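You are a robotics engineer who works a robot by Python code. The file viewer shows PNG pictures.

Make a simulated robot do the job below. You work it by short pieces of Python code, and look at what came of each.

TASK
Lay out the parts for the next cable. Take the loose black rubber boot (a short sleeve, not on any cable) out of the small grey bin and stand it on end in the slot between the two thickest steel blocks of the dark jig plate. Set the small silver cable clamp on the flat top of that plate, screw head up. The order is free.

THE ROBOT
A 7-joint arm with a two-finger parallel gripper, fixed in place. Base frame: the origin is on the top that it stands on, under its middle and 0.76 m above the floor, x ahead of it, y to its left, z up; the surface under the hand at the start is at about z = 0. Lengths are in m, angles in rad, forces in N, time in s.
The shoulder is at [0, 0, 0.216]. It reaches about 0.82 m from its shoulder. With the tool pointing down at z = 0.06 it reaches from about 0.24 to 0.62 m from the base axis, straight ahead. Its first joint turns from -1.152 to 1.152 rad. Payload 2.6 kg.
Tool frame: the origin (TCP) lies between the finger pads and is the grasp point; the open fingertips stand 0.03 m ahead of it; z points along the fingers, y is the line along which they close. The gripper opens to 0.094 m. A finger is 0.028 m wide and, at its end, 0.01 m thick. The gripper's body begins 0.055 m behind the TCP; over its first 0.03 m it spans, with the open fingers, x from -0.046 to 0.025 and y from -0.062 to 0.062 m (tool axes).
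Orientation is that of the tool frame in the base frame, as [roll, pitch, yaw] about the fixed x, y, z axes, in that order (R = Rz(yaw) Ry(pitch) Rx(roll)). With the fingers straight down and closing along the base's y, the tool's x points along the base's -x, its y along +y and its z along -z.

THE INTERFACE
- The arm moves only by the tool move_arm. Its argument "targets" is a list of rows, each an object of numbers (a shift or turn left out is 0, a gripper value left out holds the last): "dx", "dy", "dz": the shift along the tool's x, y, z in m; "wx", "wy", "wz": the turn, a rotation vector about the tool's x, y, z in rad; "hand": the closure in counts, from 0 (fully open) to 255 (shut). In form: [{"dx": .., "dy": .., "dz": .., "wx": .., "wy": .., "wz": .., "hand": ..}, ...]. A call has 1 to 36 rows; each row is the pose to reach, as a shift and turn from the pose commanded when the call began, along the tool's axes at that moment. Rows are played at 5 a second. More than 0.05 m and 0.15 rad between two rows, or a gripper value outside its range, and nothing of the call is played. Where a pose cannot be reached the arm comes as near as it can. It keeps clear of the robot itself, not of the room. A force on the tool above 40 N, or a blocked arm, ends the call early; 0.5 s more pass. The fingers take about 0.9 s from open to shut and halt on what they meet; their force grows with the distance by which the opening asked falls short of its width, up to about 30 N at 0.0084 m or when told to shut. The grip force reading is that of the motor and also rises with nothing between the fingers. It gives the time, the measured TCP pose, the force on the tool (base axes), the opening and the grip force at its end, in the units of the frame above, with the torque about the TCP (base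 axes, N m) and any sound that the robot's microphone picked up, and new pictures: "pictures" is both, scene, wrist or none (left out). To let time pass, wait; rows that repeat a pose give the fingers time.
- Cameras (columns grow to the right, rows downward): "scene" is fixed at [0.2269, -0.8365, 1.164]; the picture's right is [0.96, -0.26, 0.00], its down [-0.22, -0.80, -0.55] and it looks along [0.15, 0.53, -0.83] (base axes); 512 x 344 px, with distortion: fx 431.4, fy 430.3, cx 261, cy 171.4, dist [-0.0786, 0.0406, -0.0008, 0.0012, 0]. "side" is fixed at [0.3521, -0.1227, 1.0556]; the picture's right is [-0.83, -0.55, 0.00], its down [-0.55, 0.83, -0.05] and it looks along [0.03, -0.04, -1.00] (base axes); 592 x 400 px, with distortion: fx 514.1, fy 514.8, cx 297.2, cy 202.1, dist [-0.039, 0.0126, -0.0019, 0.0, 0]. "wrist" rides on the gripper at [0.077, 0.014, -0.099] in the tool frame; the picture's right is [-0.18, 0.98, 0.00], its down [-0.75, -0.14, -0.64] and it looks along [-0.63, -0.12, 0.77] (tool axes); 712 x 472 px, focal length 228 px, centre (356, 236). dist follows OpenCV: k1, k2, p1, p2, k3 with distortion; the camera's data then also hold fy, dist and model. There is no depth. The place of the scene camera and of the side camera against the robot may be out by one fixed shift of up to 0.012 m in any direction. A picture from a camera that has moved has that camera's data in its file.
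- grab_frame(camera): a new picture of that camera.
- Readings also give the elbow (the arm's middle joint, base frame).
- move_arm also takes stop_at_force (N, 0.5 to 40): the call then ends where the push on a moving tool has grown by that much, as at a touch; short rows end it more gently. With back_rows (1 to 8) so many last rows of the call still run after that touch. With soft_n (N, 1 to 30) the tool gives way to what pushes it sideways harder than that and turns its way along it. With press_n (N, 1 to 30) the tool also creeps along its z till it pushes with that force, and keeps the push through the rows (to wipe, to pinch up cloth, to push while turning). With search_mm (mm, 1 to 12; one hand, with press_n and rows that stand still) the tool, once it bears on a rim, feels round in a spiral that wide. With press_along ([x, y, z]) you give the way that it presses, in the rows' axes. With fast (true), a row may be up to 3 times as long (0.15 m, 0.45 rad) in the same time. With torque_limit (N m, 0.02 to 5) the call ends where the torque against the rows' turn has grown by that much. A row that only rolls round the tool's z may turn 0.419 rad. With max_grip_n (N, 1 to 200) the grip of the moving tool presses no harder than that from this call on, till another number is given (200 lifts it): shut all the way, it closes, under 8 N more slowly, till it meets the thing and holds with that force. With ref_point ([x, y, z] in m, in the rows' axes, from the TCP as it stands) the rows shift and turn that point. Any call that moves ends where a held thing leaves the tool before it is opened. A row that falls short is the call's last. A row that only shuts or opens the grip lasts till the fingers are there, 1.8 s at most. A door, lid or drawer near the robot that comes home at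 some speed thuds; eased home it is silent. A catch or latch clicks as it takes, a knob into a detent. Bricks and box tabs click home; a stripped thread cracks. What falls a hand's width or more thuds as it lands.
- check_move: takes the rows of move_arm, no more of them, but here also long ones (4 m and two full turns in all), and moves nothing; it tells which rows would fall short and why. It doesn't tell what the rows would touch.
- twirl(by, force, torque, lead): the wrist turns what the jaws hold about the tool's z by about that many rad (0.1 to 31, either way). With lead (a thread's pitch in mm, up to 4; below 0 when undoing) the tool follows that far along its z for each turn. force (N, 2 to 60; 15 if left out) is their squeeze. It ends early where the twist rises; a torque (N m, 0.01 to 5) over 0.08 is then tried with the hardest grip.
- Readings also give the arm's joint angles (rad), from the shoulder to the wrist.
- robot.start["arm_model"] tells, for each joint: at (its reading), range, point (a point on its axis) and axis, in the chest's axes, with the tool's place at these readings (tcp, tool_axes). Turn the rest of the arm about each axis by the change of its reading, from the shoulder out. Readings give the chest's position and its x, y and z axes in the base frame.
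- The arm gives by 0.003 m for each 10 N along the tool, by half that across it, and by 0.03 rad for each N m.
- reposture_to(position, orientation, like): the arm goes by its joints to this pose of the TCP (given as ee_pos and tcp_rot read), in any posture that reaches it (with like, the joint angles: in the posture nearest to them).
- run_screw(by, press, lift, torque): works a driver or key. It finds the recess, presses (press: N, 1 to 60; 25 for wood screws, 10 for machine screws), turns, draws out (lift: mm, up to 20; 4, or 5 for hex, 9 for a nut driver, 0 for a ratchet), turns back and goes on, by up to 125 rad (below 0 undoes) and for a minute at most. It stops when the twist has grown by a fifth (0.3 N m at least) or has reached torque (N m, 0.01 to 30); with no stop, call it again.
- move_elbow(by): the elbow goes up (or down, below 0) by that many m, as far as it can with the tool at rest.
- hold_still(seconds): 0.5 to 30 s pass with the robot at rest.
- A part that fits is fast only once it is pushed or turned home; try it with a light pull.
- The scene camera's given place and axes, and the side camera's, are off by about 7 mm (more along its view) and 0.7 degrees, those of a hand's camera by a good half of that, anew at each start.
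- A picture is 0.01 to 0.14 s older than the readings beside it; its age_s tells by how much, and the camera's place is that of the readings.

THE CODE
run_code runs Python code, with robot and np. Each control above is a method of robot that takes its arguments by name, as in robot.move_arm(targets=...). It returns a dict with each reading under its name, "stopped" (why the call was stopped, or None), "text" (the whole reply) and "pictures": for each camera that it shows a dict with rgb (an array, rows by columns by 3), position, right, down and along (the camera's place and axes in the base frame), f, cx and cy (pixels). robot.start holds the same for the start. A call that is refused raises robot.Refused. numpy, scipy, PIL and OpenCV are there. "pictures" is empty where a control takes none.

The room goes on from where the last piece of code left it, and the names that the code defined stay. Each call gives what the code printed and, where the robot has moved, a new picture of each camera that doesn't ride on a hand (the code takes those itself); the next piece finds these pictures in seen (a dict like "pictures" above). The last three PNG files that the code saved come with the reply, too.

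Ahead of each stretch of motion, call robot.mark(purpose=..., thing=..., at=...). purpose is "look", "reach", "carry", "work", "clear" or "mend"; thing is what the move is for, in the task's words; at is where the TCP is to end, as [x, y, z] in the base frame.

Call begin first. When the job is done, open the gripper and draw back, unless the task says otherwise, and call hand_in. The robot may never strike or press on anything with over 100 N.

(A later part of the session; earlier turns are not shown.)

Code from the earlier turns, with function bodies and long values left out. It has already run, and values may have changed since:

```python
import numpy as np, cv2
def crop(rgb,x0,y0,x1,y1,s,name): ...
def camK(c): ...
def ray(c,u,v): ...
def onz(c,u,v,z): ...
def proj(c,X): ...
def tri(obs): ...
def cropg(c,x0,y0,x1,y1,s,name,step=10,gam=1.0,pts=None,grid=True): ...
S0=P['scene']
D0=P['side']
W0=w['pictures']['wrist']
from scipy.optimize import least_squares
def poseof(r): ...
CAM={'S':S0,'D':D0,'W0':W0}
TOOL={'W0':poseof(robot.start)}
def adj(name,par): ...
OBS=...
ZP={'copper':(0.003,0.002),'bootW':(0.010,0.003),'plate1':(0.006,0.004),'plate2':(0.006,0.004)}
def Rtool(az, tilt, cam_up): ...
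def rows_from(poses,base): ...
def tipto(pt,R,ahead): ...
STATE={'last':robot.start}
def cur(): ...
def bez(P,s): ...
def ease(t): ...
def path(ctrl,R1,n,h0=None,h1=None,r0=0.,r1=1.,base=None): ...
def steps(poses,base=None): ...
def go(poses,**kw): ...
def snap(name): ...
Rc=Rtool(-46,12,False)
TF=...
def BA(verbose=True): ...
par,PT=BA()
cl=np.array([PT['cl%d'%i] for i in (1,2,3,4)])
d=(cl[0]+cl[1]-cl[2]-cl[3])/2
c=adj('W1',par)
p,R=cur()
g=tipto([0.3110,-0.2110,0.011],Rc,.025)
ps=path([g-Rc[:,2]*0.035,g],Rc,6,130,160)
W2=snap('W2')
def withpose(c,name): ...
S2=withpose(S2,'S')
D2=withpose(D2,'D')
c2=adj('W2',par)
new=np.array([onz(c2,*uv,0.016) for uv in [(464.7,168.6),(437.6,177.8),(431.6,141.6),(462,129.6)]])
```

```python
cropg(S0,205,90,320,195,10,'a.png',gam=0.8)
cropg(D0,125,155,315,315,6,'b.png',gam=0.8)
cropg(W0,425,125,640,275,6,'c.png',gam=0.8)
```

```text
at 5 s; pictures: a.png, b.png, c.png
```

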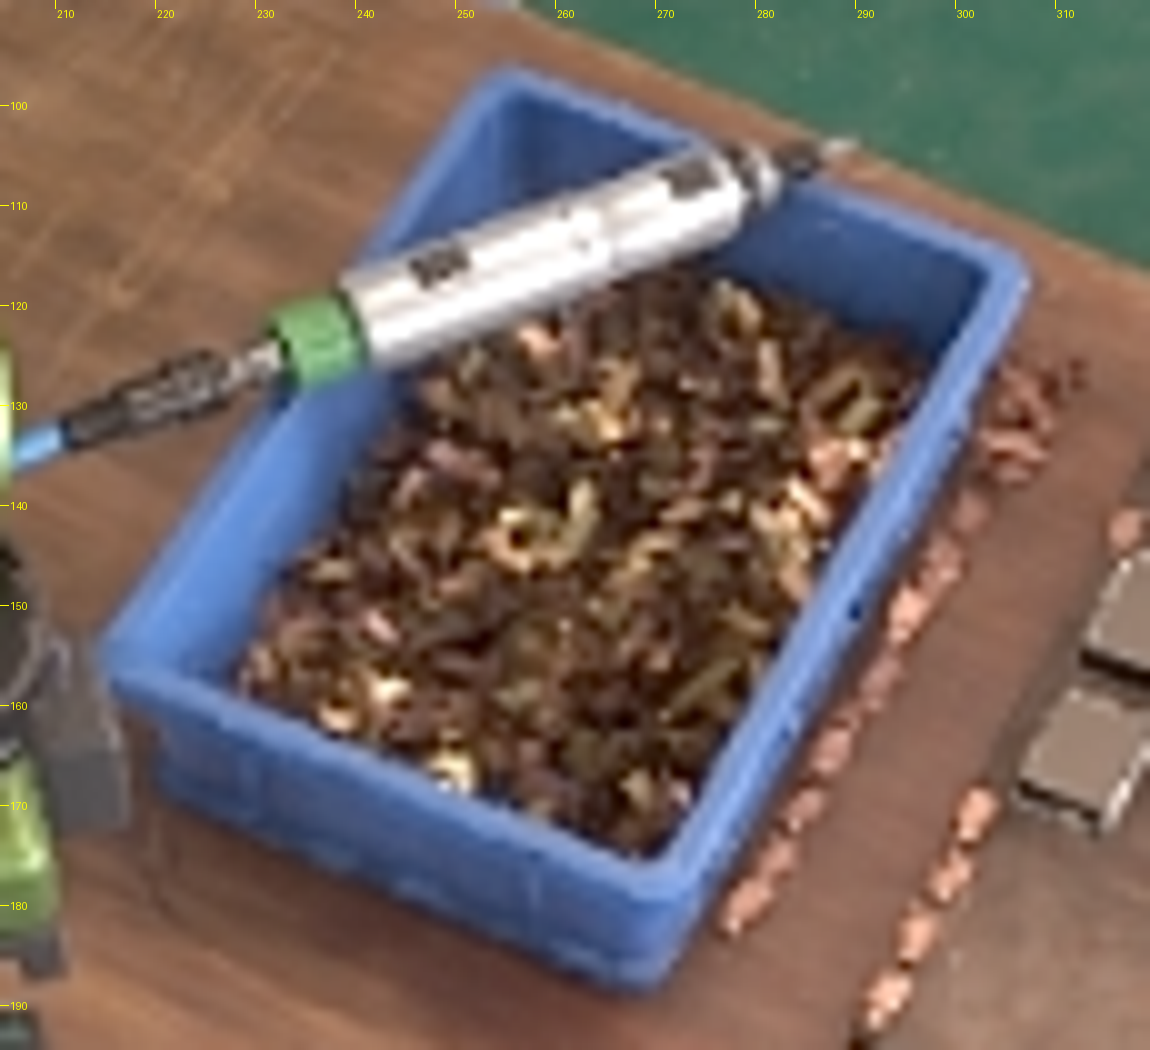

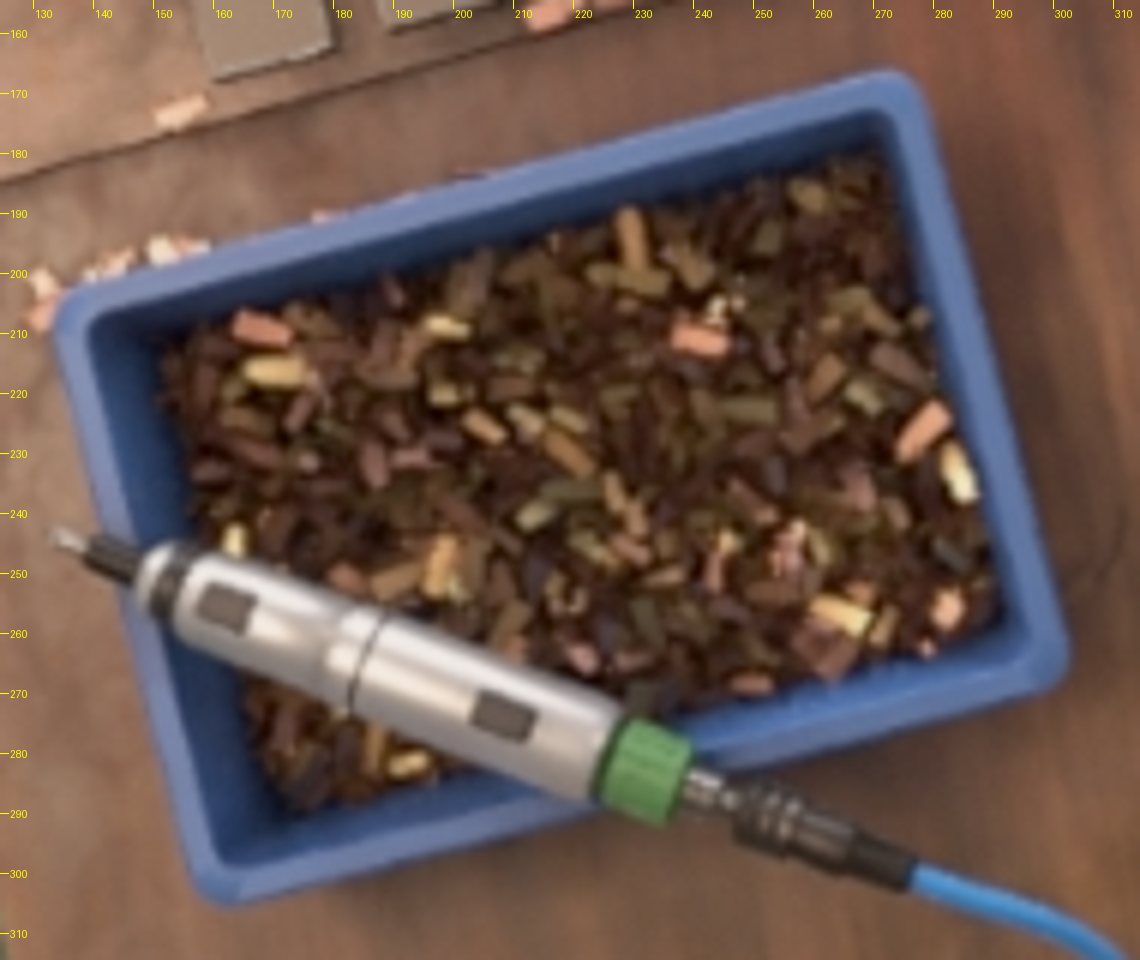

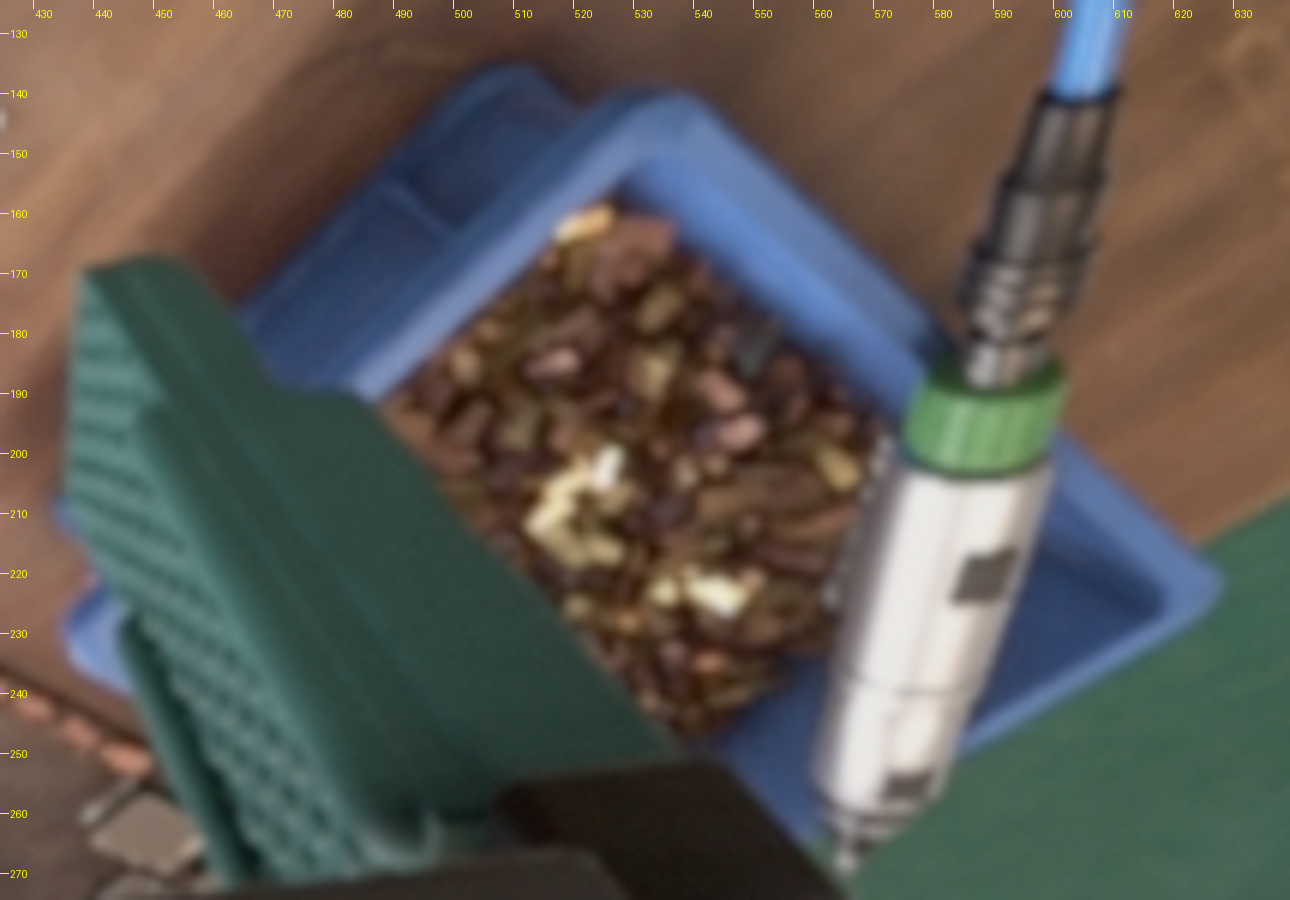

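```python
OBS['bl1']={'D':(271.5,173.3),'S':(269.3,175.3),'W1':(519,258.8)}
OBS['bl2']={'D':(295.3,261.5),'S':(219.5,155),'W0':(533,150)}
OBS['bl3']={'D':(161.5,298),'S':(255.3,99),'W0':(618.5,226)}
OBS['bl4']={'D':(139.8,208.3),'S':(302.8,116.8)}
OBS['lab1']={'D':(208.3,273.7),'S':(248.3,115.8),'W0':(588.8,220.5)}
OBS['lab2']={'D':(162.3,255.7),'S':(273.5,107.3),'W0':(575.8,255.2)}
for k,a,b in [('n1',(464.7,168.6),(309,209)),('n2',(437.6,177.8),(316,204.6)),('n3',(431.6,141.6),(321.8,217)),('n4',(462,129.6),(314.8,220.7))]:
    OBS[k]={'W2':a,'D':b}; ZP[k]=(0.016,0.001)
TF+=[('W2',(0.013,-0.0146,0.03),(332.3,186.7)),('W2',(0.013,0.0146,0.03),(383,178.2))]
par,PT=BA()
nc=np.array([PT['n%d'%i] for i in (1,2,3,4)]);cc=nc.mean(0);print(cc)
d=(nc[0]+nc[1]-nc[2]-nc[3])/2;print(np.degrees(np.arctan2(d[1],d[0])),np.linalg.norm(d))
Dc=adj('D',par); zr=PT['bl1'][2]
e1=onz(Dc,279,171,zr);e2=onz(Dc,302.5,261,zr);t=(e2-e1)/np.linalg.norm(e2-e1);n=np.cross(t,[0,0,1]);print(e1,e2,n,(cc-e1)@n)
```

```text
cost 35.778326131182524
S [-0.0041 -0.0152 -0.0037  0.0025 -0.0082 -0.0028]
D [-0.0003  0.0014 -0.0001 -0.001   0.0032 -0.0014]
W [-0.0038 -0.0014  0.001   0.0006 -0.001   0.0008]
T [ 0.      0.0011  0.0002 -0.      0.      0.    ]
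W0 [ 0.0002  0.0001 -0.0001  0.0005  0.0002 -0.0011]
W1 [-0.0002  0.      0.     -0.0003 -0.0001  0.0007]
W2 [-0.      0.     -0.     -0.     -0.0001  0.0001]
[('W0', 'bl2', array([-0.9,  1. ])), ('W0', 'tool', array([ 3.4, -0.3])), ('W0', 'tool', array([ 2.1, -1.1])), ('W2', 'tool', array([-1.4,  0.9])), ('W2', 'tool', array([-2. ,  0.9]))]
copper [ 0.5978 -0.3729  0.0034]
cl1 [ 0.326  -0.2152  0.0175]
cl2 [ 0.3142 -0.2271  0.0169]
cl3 [ 0.2951 -0.2079  0.0166]
cl4 [ 0.3077 -0.1959  0.016 ]
bootW [ 0.4238 -0.3982  0.0128]
bootN [ 0.3789 -0.3516  0.0095]
rim1 [ 0.5027 -0.3948  0.0758]
rim3 [ 0.3002 -0.3566  0.0728]
rim4 [ 0.3862 -0.2738  0.0724]
rim2 [ 0.4168 -0.4771  0.072 ]
plate1 [ 0.5109 -0.2105  0.0047]
plate2 [ 0.6456 -0.3324  0.007 ]
A1 [ 0.6778 -0.0824  0.0181]
A2 [ 0.6494 -0.1152  0.0194]
A3 [ 0.6282 -0.095   0.0184]
A4 [ 0.6567 -0.064   0.0196]
B1 [ 0.6386 -0.1296  0.019 ]
B2 [ 0.6108 -0.1607  0.0221]
B3 [ 0.5902 -0.1395  0.0174]
B4 [ 0.6166 -0.1104  0.0175]
bl1 [ 0.4527 -0.1748  0.0798]
bl2 [ 0.3227 -0.0583  0.0786]
bl3 [0.4972 0.1374 0.0799]
bl4 [0.6274 0.0196 0.0774]
lab1 [0.4456 0.0451 0.1101]
lab2 [0.5365 0.0655 0.1033]
n1 [ 0.3569 -0.1602  0.0164]
n2 [ 0.349  -0.1743  0.0154]
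n3 [ 0.3261 -0.1594  0.0159]
n4 [ 0.3344 -0.1459  0.0164]
[ 0.3416 -0.1599  0.016 ]
-32.75258144110321 0.02694503077989871
[ 0.4437 -0.1861  0.0798] [ 0.3128 -0.0679  0.0798] [ 0.67    0.7423 -0.    ] -0.04899879115533247
at 5 s; pictures: none, as the robot has not moved
```

```python
def toolplane(name,u,v,ax,val):
    p,R=TOOL[name]; o,r=ray(adj(name,{'W':par['W']}),u,v); o=R.T@(o-p); r=R.T@r
    return o+r*(val-o[ax])/r[ax]
for nm,uvs in [('W1',[(400,175.5),(416,175),(425,196),(436,197),(466,260),(476,261),(480,270),(257,284),(250,286),(284,220)]),('W2',[(399,179),(414,201),(437,263),(444,265)]),('W0',[(455,170),(483,190),(536,251),(544,251),(566,275)])]:
    for uv in uvs: print(nm,uv,toolplane(nm,*uv,0,0.014))
for uv in [(522,267),(206,302),(571,333),(170,365)]: print(uv,toolplane('W1',*uv,0,0.025))
```

```text
W1 (400, 175.5) [0.014  0.0261 0.0275]
W1 (416, 175) [0.014  0.0347 0.0248]
W1 (425, 196) [0.014  0.0345 0.0014]
W1 (436, 197) [ 0.014   0.0391 -0.001 ]
W1 (466, 260) [ 0.014   0.0383 -0.0426]
W1 (476, 261) [ 0.014   0.0412 -0.0436]
W1 (480, 270) [ 0.014   0.0409 -0.0475]
W1 (257, 284) [ 0.014  -0.0388 -0.0418]
W1 (250, 286) [ 0.014  -0.0415 -0.0424]
W1 (284, 220) [ 0.014  -0.0384 -0.0002]
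W2 (399, 179) [0.014  0.0258 0.0245]
W2 (414, 201) [ 0.014   0.0295 -0.001 ]
W2 (437, 263) [ 0.014   0.0295 -0.0428]
W2 (444, 265) [ 0.014   0.0315 -0.0441]
W0 (455, 170) [0.014  0.054  0.0234]
W0 (483, 190) [ 0.014   0.0589 -0.0012]
W0 (536, 251) [ 0.014   0.0588 -0.0428]
W0 (544, 251) [ 0.014   0.0611 -0.0432]
W0 (566, 275) [ 0.014   0.0611 -0.0535]
(522, 267) [ 0.025   0.046  -0.0568]
(206, 302) [ 0.025  -0.0451 -0.0563]
(571, 333) [ 0.025   0.046  -0.0745]
(170, 365) [ 0.025  -0.0449 -0.0744]
at 5 s; pictures: none, as the robot has not moved
```

```python
Rc=Rtool(-32.7,10,False)
g=tipto([0.3418,-0.1597,0.011],Rc,.025)
pre=g-Rc[:,2]*0.032
p,R=cur()
ps=path([p+[0,0,0.04],pre-Rc[:,2]*0.03,pre],Rc,9,None,114,r0=0.1)
print(steps(ps),pre)
robot.mark(purpose='mend',thing='small silver cable clamp',at=[float(v) for v in g])
r=go(ps)
W3=snap('W3');c3=adj('W3',par)
p,R=cur()
print(R.T@(cc-p))
cropg(W3,250,110,470,290,5,'a.png',step=20,gam=0.8,pts=proj(c3,nc))
```

```text
[0.015 0.043] [ 0.3335 -0.1544  0.0671]
t: 6.7
ee_pos: [0.3336, -0.1534, 0.0686]
tcp_rot: [-3.137, 0.178, 2.572]
force: [0.1, 0.0, 0.2]
torque: [0.0, -0.02, 0.0]
grip_width: 0.0522
grip_force: 0.0
joint angles: [0.499, 0.335, 0.098, 2.182, -0.283, 0.529, 0.152]
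elbow: [0.1132, -0.058, 0.5009]
joints allow a turn about the tool's z of: [5.061, -3.491]
chest position: [0.0004, -0.0003, 0.2167]
chest axes: [[1.0, 0.0, 0.0], [0.0, 1.0, 0.0], [0.0, 0.0, 1.0]]
stops so far: 1, the hardest at 44 N
[-0.0008 -0.0009  0.0536]
at 7 s; pictures: scene, side, a.png
```

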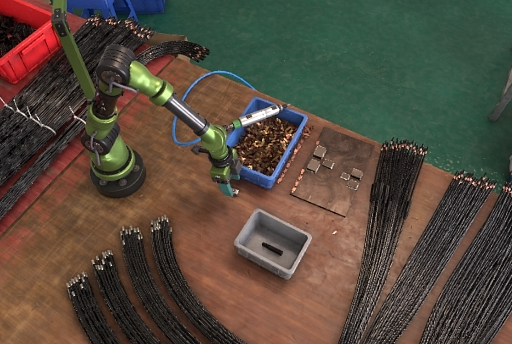

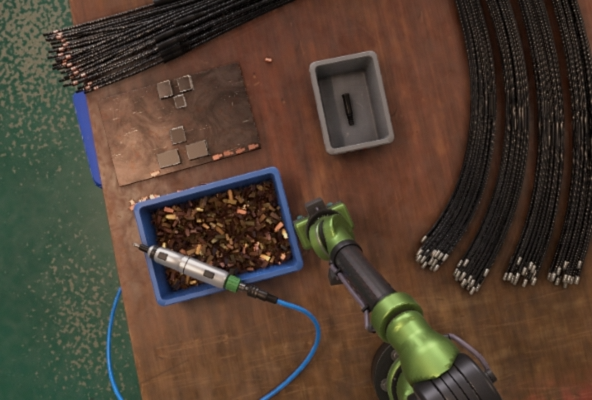

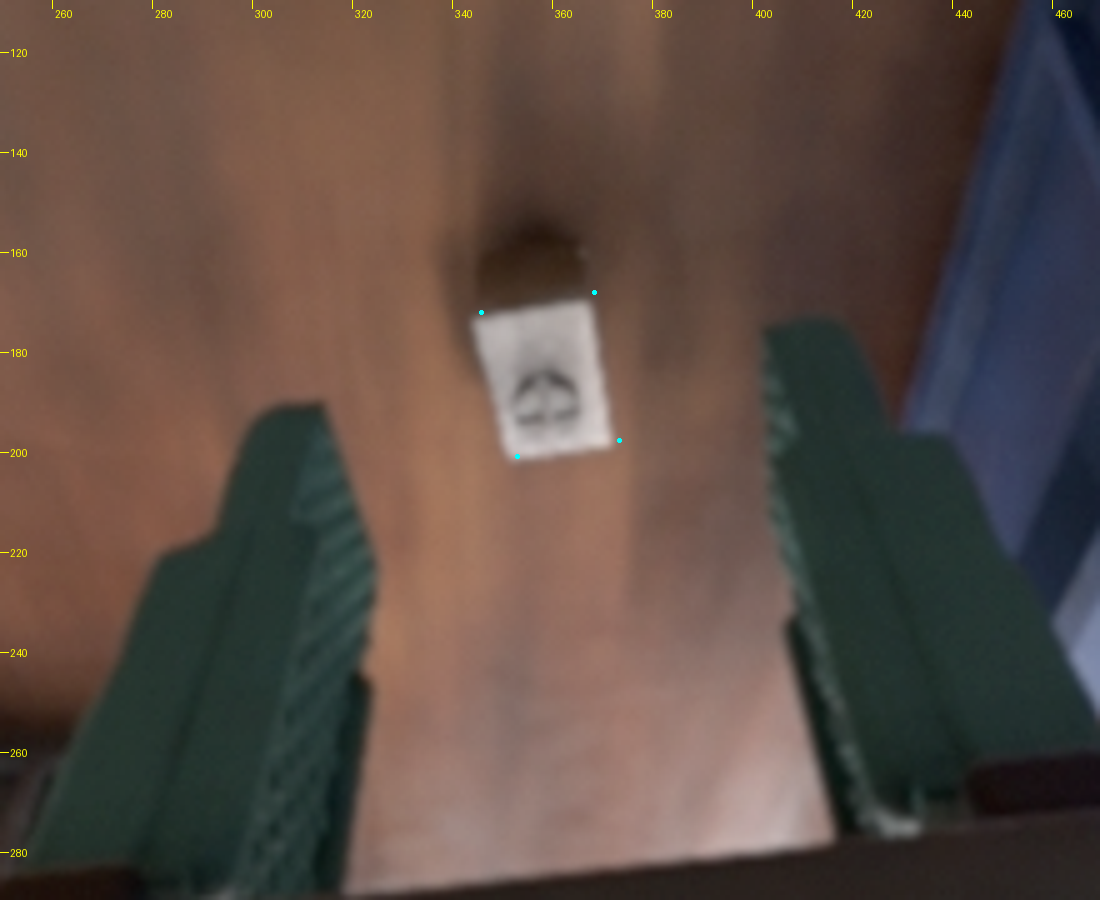

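```python
g=tipto([0.3417,-0.1605,0.0112],Rc,.025)
ps=path([g],Rc,6)
robot.mark(purpose='reach',thing='small silver cable clamp',at=[float(v) for v in g])
r=go(ps,stop_at_force=8)
print(g)
if r['stopped'] is None:
    r=robot.move_arm(targets=[{'hand':255}],max_grip_n=20);STATE['last']=r;print(r['text'])
W4=snap('W4');c4=adj('W4',par)
cropg(W4,250,110,470,290,5,'a.png',step=20,gam=0.8,pts=proj(c4,nc))
```

```text
t: 8.6
ee_pos: [0.3391, -0.1596, 0.0365]
tcp_rot: [-3.136, 0.178, 2.569]
force: [-0.3, -0.5, -0.1]
torque: [-0.05, 0.01, 0.0]
grip_width: 0.0522
grip_force: 0.1
joint angles: [0.485, 0.436, 0.072, 2.169, -0.279, 0.426, 0.199]
elbow: [0.1356, -0.0715, 0.4875]
joints allow a turn about the tool's z of: [4.363, -3.665]
chest position: [0.0004, -0.0003, 0.2167]
chest axes: [[1.0, 0.0, 0.0], [0.0, 1.0, 0.0], [0.0, 0.0, 1.0]]
stops so far: 1, the hardest at 44 N
[ 0.338  -0.1582  0.0358]
t: 10.3
ee_pos: [0.3391, -0.1597, 0.0363]
tcp_rot: [-3.137, 0.176, 2.577]
force: [-1.2, 0.5, 0.4]
mean force: [0.15, 0.08, -0.13]
torque: [0.01, -0.01, 0.02]
grip_width: 0.0157
grip_force: 18.3
joint angles: [0.489, 0.438, 0.075, 2.169, -0.281, 0.424, 0.19]
elbow: [0.1361, -0.0738, 0.4839]
joints allow a turn about the tool's z of: [4.363, -3.665]
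chest position: [0.0004, -0.0003, 0.2167]
chest axes: [[1.0, 0.0, 0.0], [0.0, 1.0, 0.0], [0.0, 0.0, 1.0]]
stops so far: 1, the hardest at 44 N
at 10 s; pictures: scene, side, a.png
```

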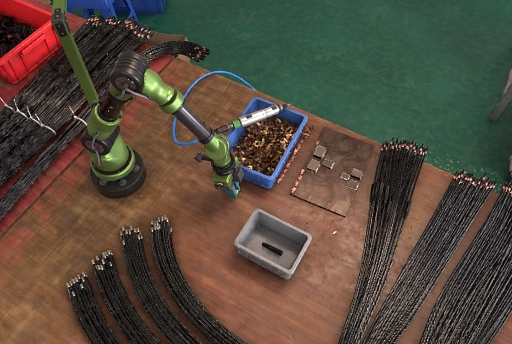

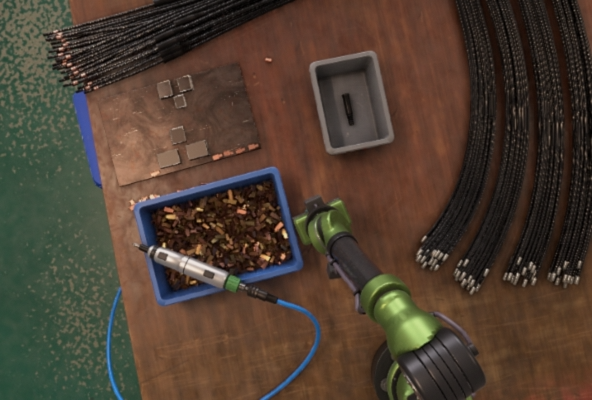

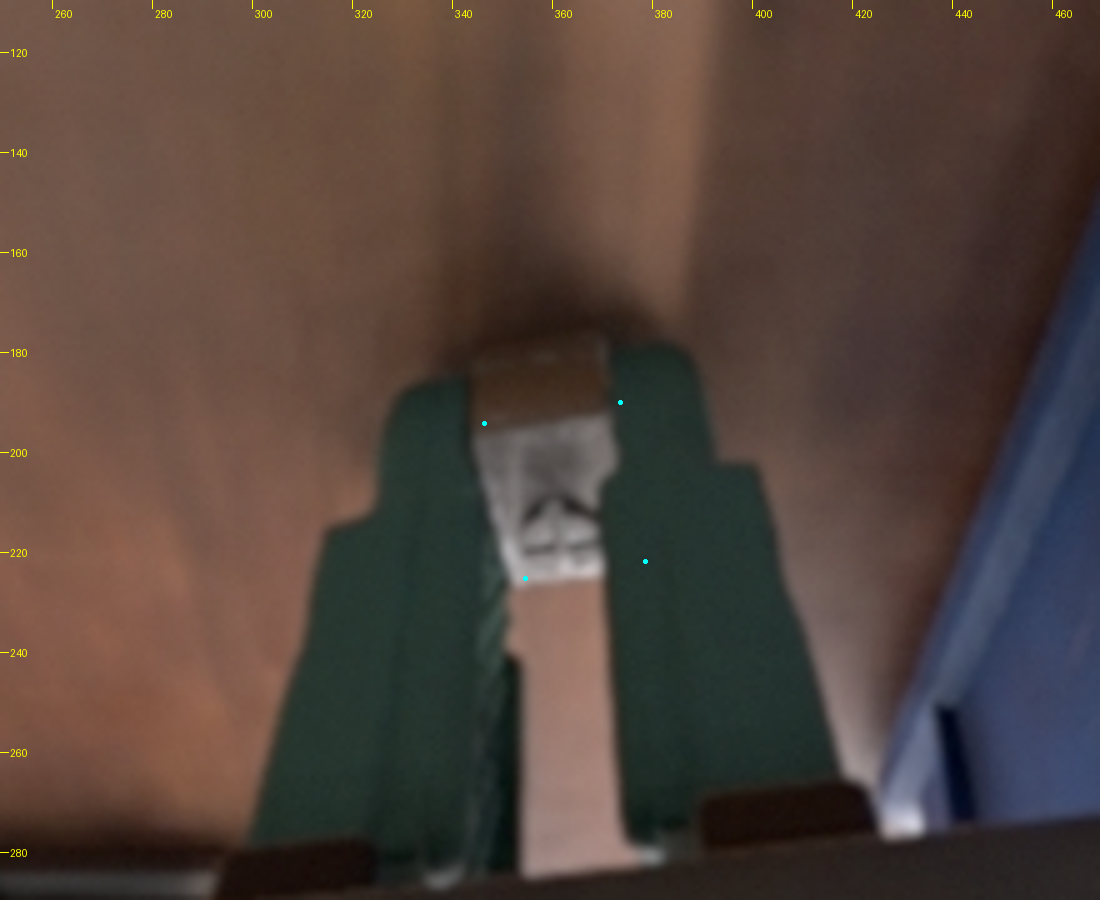

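```python
p,R=cur()
Rp=Rtool(-38,10,False)
place=np.array([0.586,-0.225,0.0423])
pre=place+[-0.003,0,0.025]
ps=path([p+[0,-0.005,0.12],[0.37,-0.21,0.19],[0.52,-0.25,0.19],pre+[-0.005,0,0.08],pre],Rp,18,r0=0.2,r1=0.9)
print(steps(ps)); print(np.array([q[0] for q in ps]))
chk=robot.check_move(targets=rows_from(ps+[(place-[0,0,0.005],Rp)],cur()))['text'];print(chk)
```

```text
[0.034 0.012]
[[ 0.3391 -0.16    0.0416]
 [ 0.3395 -0.161   0.0559]
 [ 0.3411 -0.1636  0.0762]
 [ 0.3454 -0.1683  0.0993]
 [ 0.3542 -0.1756  0.1219]
 [ 0.3691 -0.1852  0.1417]
 [ 0.3907 -0.1961  0.1568]
 [ 0.4185 -0.2071  0.1662]
 [ 0.4502 -0.2167  0.1694]
 [ 0.483  -0.2238  0.1665]
 [ 0.5135 -0.2279  0.1581]
 [ 0.5391 -0.2293  0.1452]
 [ 0.5583 -0.2288  0.1292]
 [ 0.5709 -0.2274  0.1117]
 [ 0.5781 -0.226   0.0949]
 [ 0.5815 -0.2253  0.0806]
 [ 0.5827 -0.225   0.0708]
 [ 0.583  -0.225   0.0673]]
every row is in reach
at 10 s; pictures: scene, side
```

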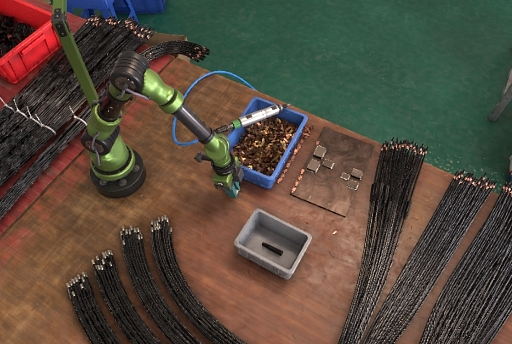

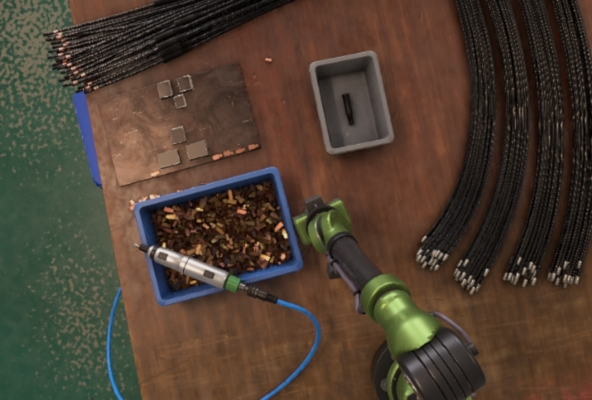

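```python
robot.mark(purpose='carry',thing='small silver cable clamp',at=[float(v) for v in place])
r=go(ps)
W5=snap('W5');c5=adj('W5',par)
BL=[PT[k+str(i)] for k in 'AB' for i in (1,2,3,4)]
cropg(W5,0,0,712,472,2,'a.png',step=50,gam=0.8,pts=proj(c5,BL+[PT['plate1'],PT['plate2']]))
```

```text
t: 14.2
ee_pos: [0.5822, -0.2253, 0.0654]
tcp_rot: [3.14, 0.176, 2.477]
force: [0.5, 0.9, -0.6]
torque: [0.02, -0.04, 0.03]
grip_width: 0.0157
grip_force: 18.1
joint angles: [0.367, 1.086, 0.04, 0.812, -0.454, 1.269, 0.002]
elbow: [0.2701, -0.1003, 0.3358]
joints allow a turn about the tool's z of: [3.316, -3.142]
chest position: [0.0004, -0.0003, 0.2167]
chest axes: [[1.0, 0.0, 0.0], [0.0, 1.0, 0.0], [0.0, 0.0, 1.0]]
stops so far: 1, the hardest at 44 N
at 14 s; pictures: scene, side, a.png
```

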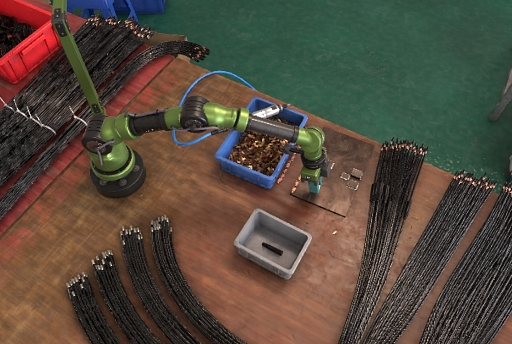

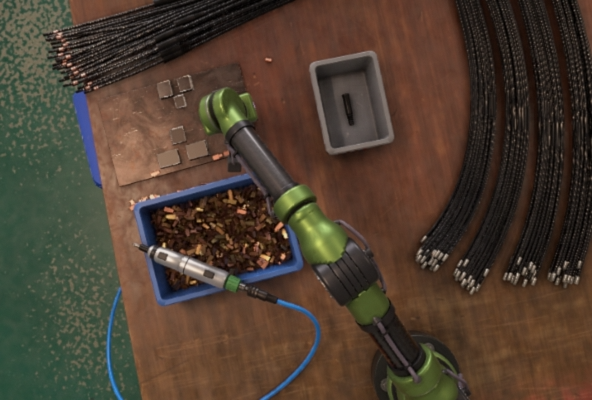

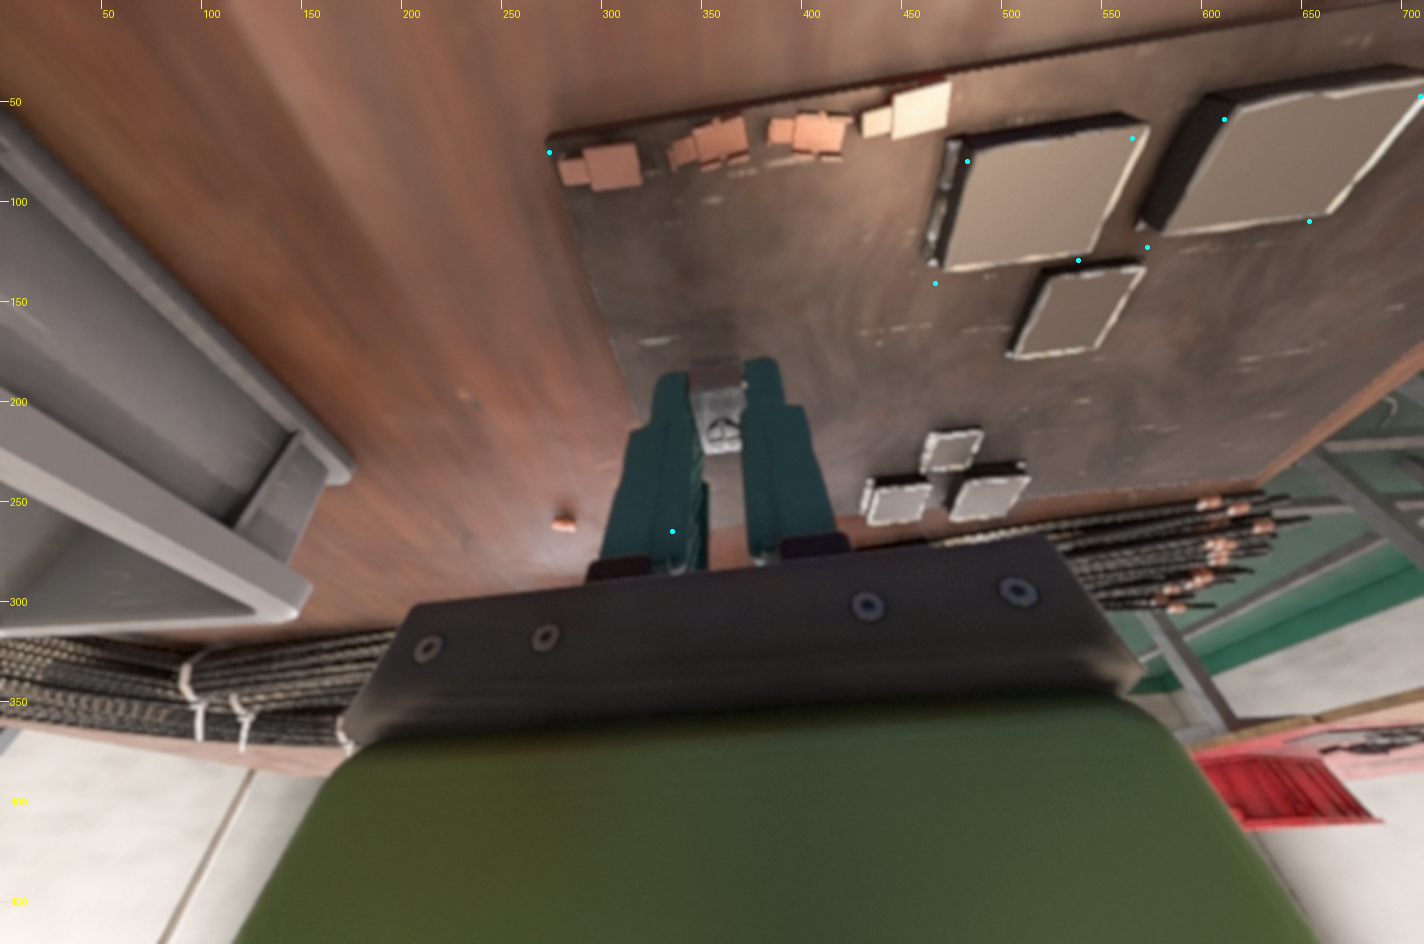

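```python
ps=path([place-[0,0,0.004]],Rp,7)
r=go(ps,stop_at_force=3)
W6=snap('W6');c6=adj('W6',par)
cropg(W6,250,110,470,290,5,'a.png',step=20,gam=0.8)
cropg(W5,440,20,712,190,5,'b.png',step=10,gam=0.8)
cropg(W6,440,20,712,190,5,'c.png',step=10,gam=0.8)
```

```text
t: 16.2
ee_pos: [0.5866, -0.2239, 0.0454]
tcp_rot: [3.14, 0.178, 2.477]
force: [-0.1, 0.3, -0.7]
torque: [-0.04, 0.02, -0.01]
grip_width: 0.0157
grip_force: 17.8
joint angles: [0.363, 1.136, 0.04, 0.787, -0.445, 1.237, 0.016]
elbow: [0.274, -0.1045, 0.3222]
joints allow a turn about the tool's z of: [3.316, -3.142]
chest position: [0.0004, -0.0003, 0.2167]
chest axes: [[1.0, 0.0, 0.0], [0.0, 1.0, 0.0], [0.0, 0.0, 1.0]]
stops so far: 1, the hardest at 44 N
stopped in row 7: the force on the tool changed by as much as was asked; the commanded pose now lies on the row's line, as far along as the tool got
at 16 s; pictures: scene, side, a.png, b.png, c.png
```

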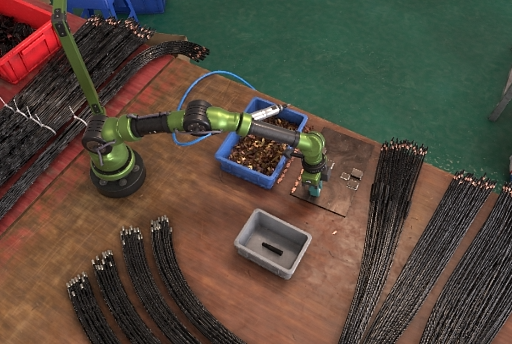

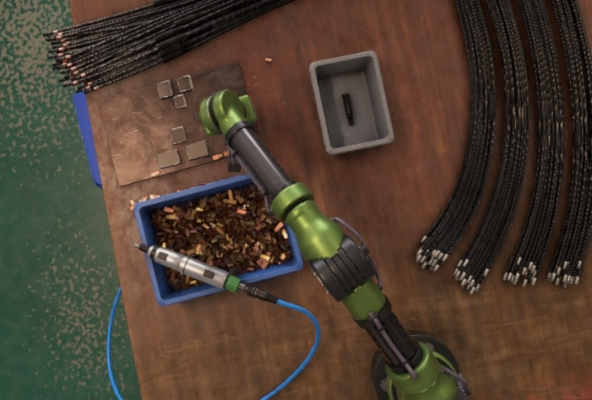

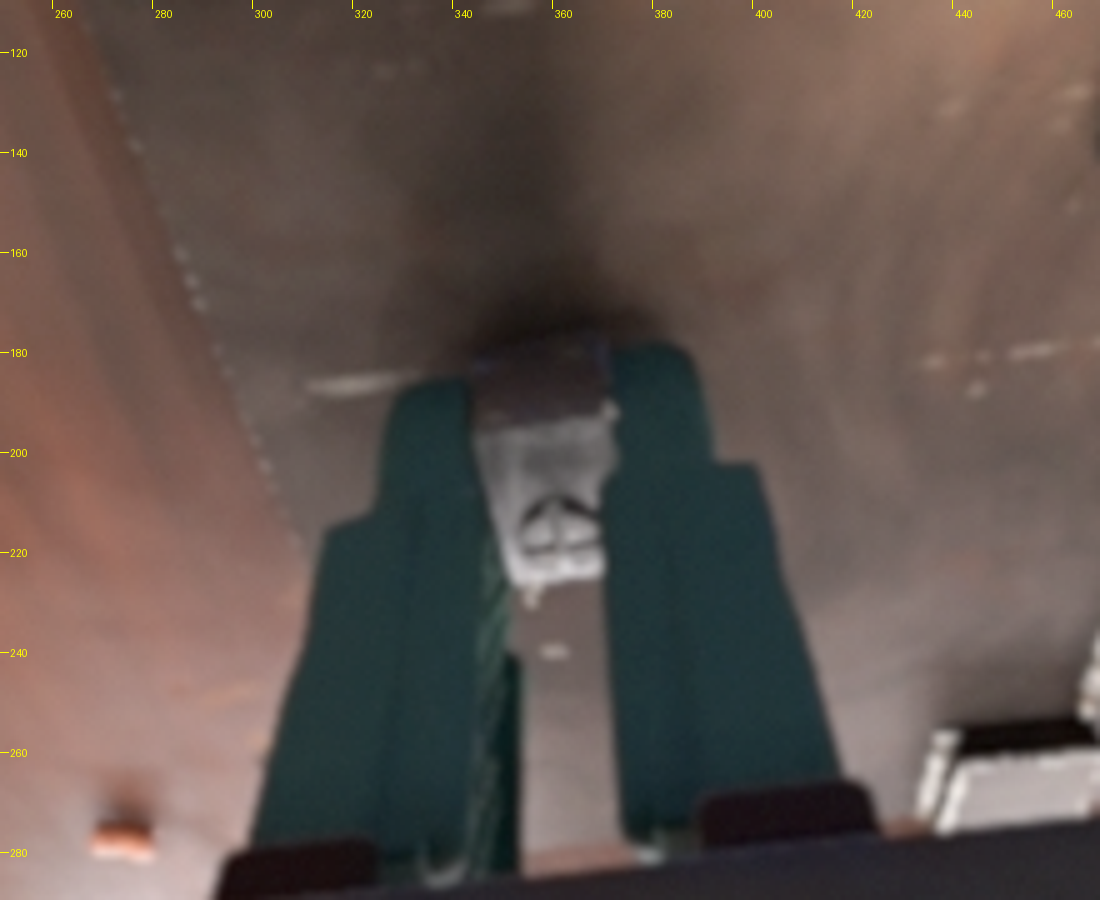

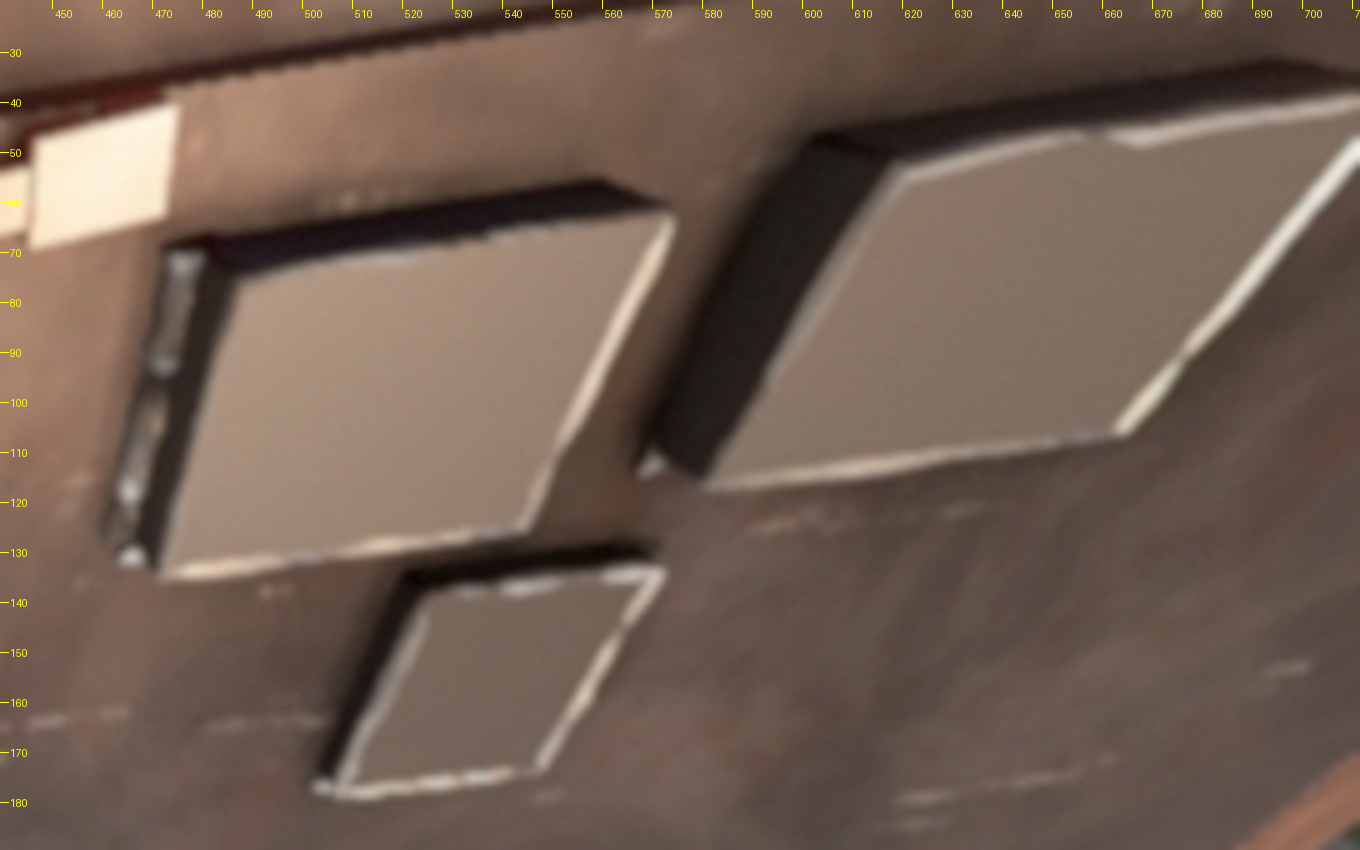

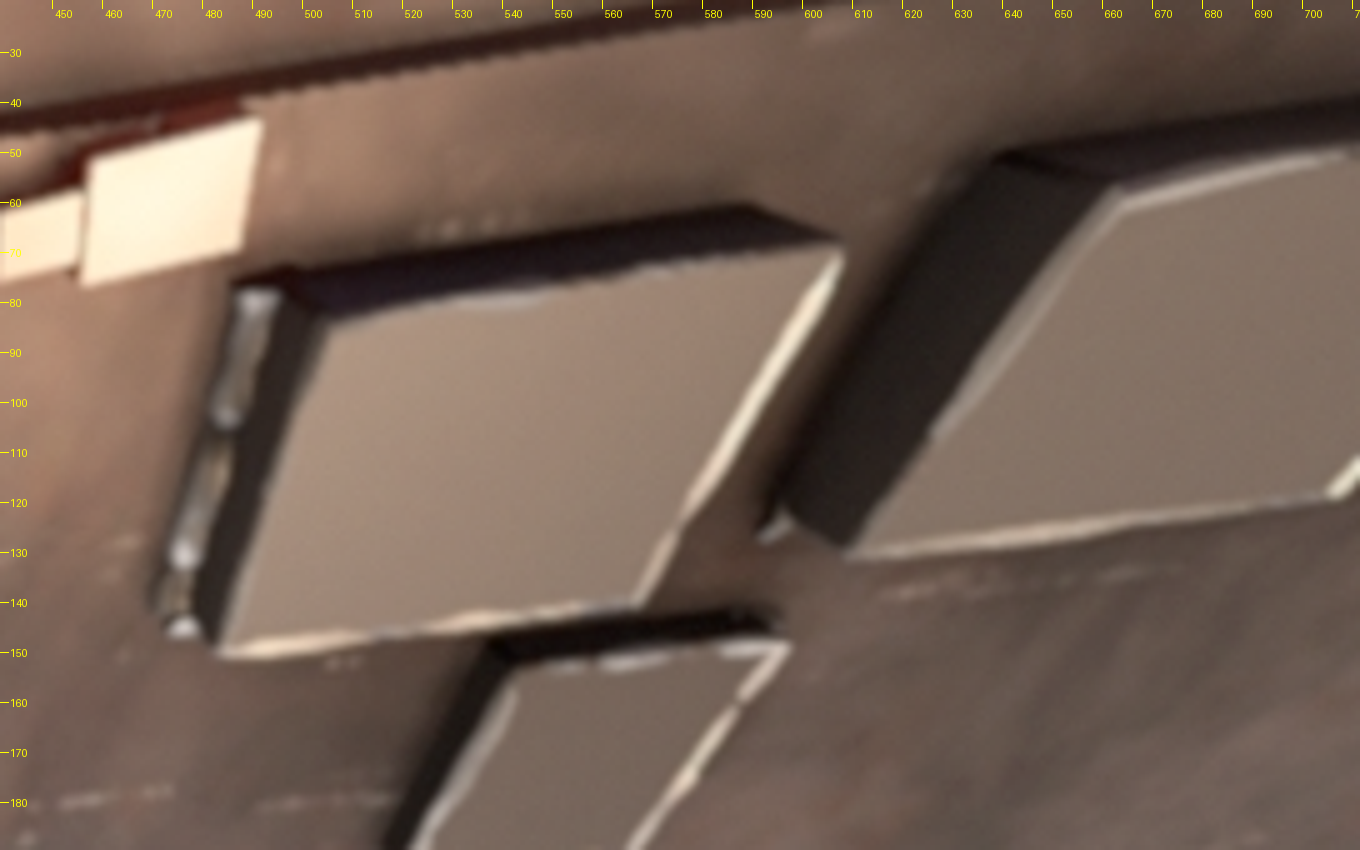

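```python
for k,a,b in [('B3',(486.5,74.5),(504.5,83.5)),('B4',(574.8,61.8),(608.6,68.5)),('B1',(545.5,126),(568,141)),('B2',(471,136),(482.5,151.5)),
              ('A3',(618.5,51.5),(662,56.5)),('A2',(580,117.5),(608.5,131.5)),('A1',(665,106.7),(708,119.5))]:
    OBS[k]['W5']=a;OBS[k]['W6']=b
OBS['copper']['W5']=(281.3,261.5);OBS['copper']['W6']=(274,277.5)
OBS['plate1']['W5']=(273.5,69.5)
for k,a in zip(['n1','n2','n3','n4'],[(372,199),(351,202),(343.8,173),(367.8,169.3)]): OBS[k]['W3']=a
ZP['plate1']=(0.008,0.002);ZP['plate2']=(0.008,0.002)
par,PT=BA()
c5=adj('W5',par);c6=adj('W6',par)
def vert_z(c,uv,top):
    p,r=ray(c,*uv); t=((top[:2]-p[:2])@r[:2])/(r[:2]@r[:2]); return p+t*r
for k,a,b in [('B4',(560,55.5),(589,60)),('A3',(602.5,46),(640,49.5)),('A2',(570,110),(596,122)),('B3',(480,66.5),(497,73))]:
    print(k,PT[k],vert_z(c5,a,PT[k]),vert_z(c6,b,PT[k]))
cropg(W5,420,200,530,275,12,'a.png',step=10,gam=0.7)
cropg(W6,420,210,550,290,10,'b.png',step=10,gam=0.7)
```

```text
cost 44.10657092804569
S [-0.0028 -0.0136 -0.0038  0.0022 -0.0071 -0.0003]
D [ 0.0003  0.0004 -0.0001  0.0003  0.0034  0.0015]
W [-0.0041 -0.0016  0.0013  0.0016 -0.004   0.0034]
T [-0.      0.0011  0.0002  0.     -0.     -0.    ]
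W0 [ 0.0002  0.0001 -0.0001  0.0005 -0.0001 -0.0005]
W1 [-0.0003  0.      0.0001 -0.0002 -0.0003  0.0008]
W2 [-0.0001 -0.0002  0.0001  0.0003  0.0003  0.    ]
W3 [-0.      0.0005 -0.0003 -0.0014 -0.001  -0.0001]
W4 [-0. -0.  0. -0.  0.  0.]
W5 [ 0.0003 -0.0007  0.0001  0.0011  0.0006 -0.0004]
W6 [-0.0001  0.0003  0.0001  0.0001 -0.      0.0004]
[('W0', 'bl2', array([-0.9,  1. ])), ('W0', 'tool', array([ 3.2, -0.5])), ('W0', 'tool', array([ 2.2, -0.8])), ('W2', 'tool', array([-1.4,  0.8])), ('W2', 'tool', array([-2.,  1.]))]
copper [ 0.5987 -0.3708  0.0027]
cl1 [ 0.3258 -0.2149  0.0181]
cl2 [ 0.3141 -0.2268  0.0174]
cl3 [ 0.295  -0.2078  0.0172]
cl4 [ 0.3074 -0.1957  0.0166]
bootW [ 0.4246 -0.3972  0.013 ]
bootN [ 0.3794 -0.3509  0.0099]
rim1 [ 0.5034 -0.3934  0.0762]
rim3 [ 0.3008 -0.3563  0.0731]
rim4 [ 0.3863 -0.2732  0.0729]
rim2 [ 0.4181 -0.4762  0.0724]
plate1 [ 0.5099 -0.2091  0.0058]
plate2 [ 0.6455 -0.3301  0.008 ]
A1 [ 0.6759 -0.0807  0.0209]
A2 [ 0.6484 -0.1128  0.0196]
A3 [ 0.6269 -0.0931  0.0183]
A4 [ 0.6553 -0.062   0.0203]
B1 [ 0.6374 -0.1277  0.0209]
B2 [ 0.6104 -0.1586  0.0208]
B3 [ 0.5891 -0.1383  0.0181]
B4 [ 0.6153 -0.1082  0.0189]
bl1 [ 0.4522 -0.1741  0.08  ]
bl2 [ 0.3216 -0.0583  0.0792]
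bl3 [0.4951 0.1383 0.0804]
bl4 [0.6256 0.0212 0.0782]
lab1 [0.4439 0.0456 0.1107]
lab2 [0.5346 0.0665 0.1039]
n1 [ 0.3565 -0.1603  0.0167]
n2 [ 0.3483 -0.1744  0.0158]
n3 [ 0.3255 -0.1596  0.0163]
n4 [ 0.3343 -0.1461  0.0163]
B4 [ 0.6153 -0.1082  0.0189] [ 0.6153 -0.1082  0.0074] [ 0.6152 -0.1081  0.0072]
A3 [ 0.6269 -0.0931  0.0183] [ 0.6269 -0.093   0.0077] [ 0.6268 -0.0929  0.0078]
A2 [ 0.6484 -0.1128  0.0196] [ 0.6483 -0.1124  0.0102] [ 0.6482 -0.1124  0.0102]
B3 [ 0.5891 -0.1383  0.0181] [ 0.5889 -0.1375  0.0074] [ 0.5888 -0.1371  0.0085]
at 16 s; pictures: a.png, b.png
```

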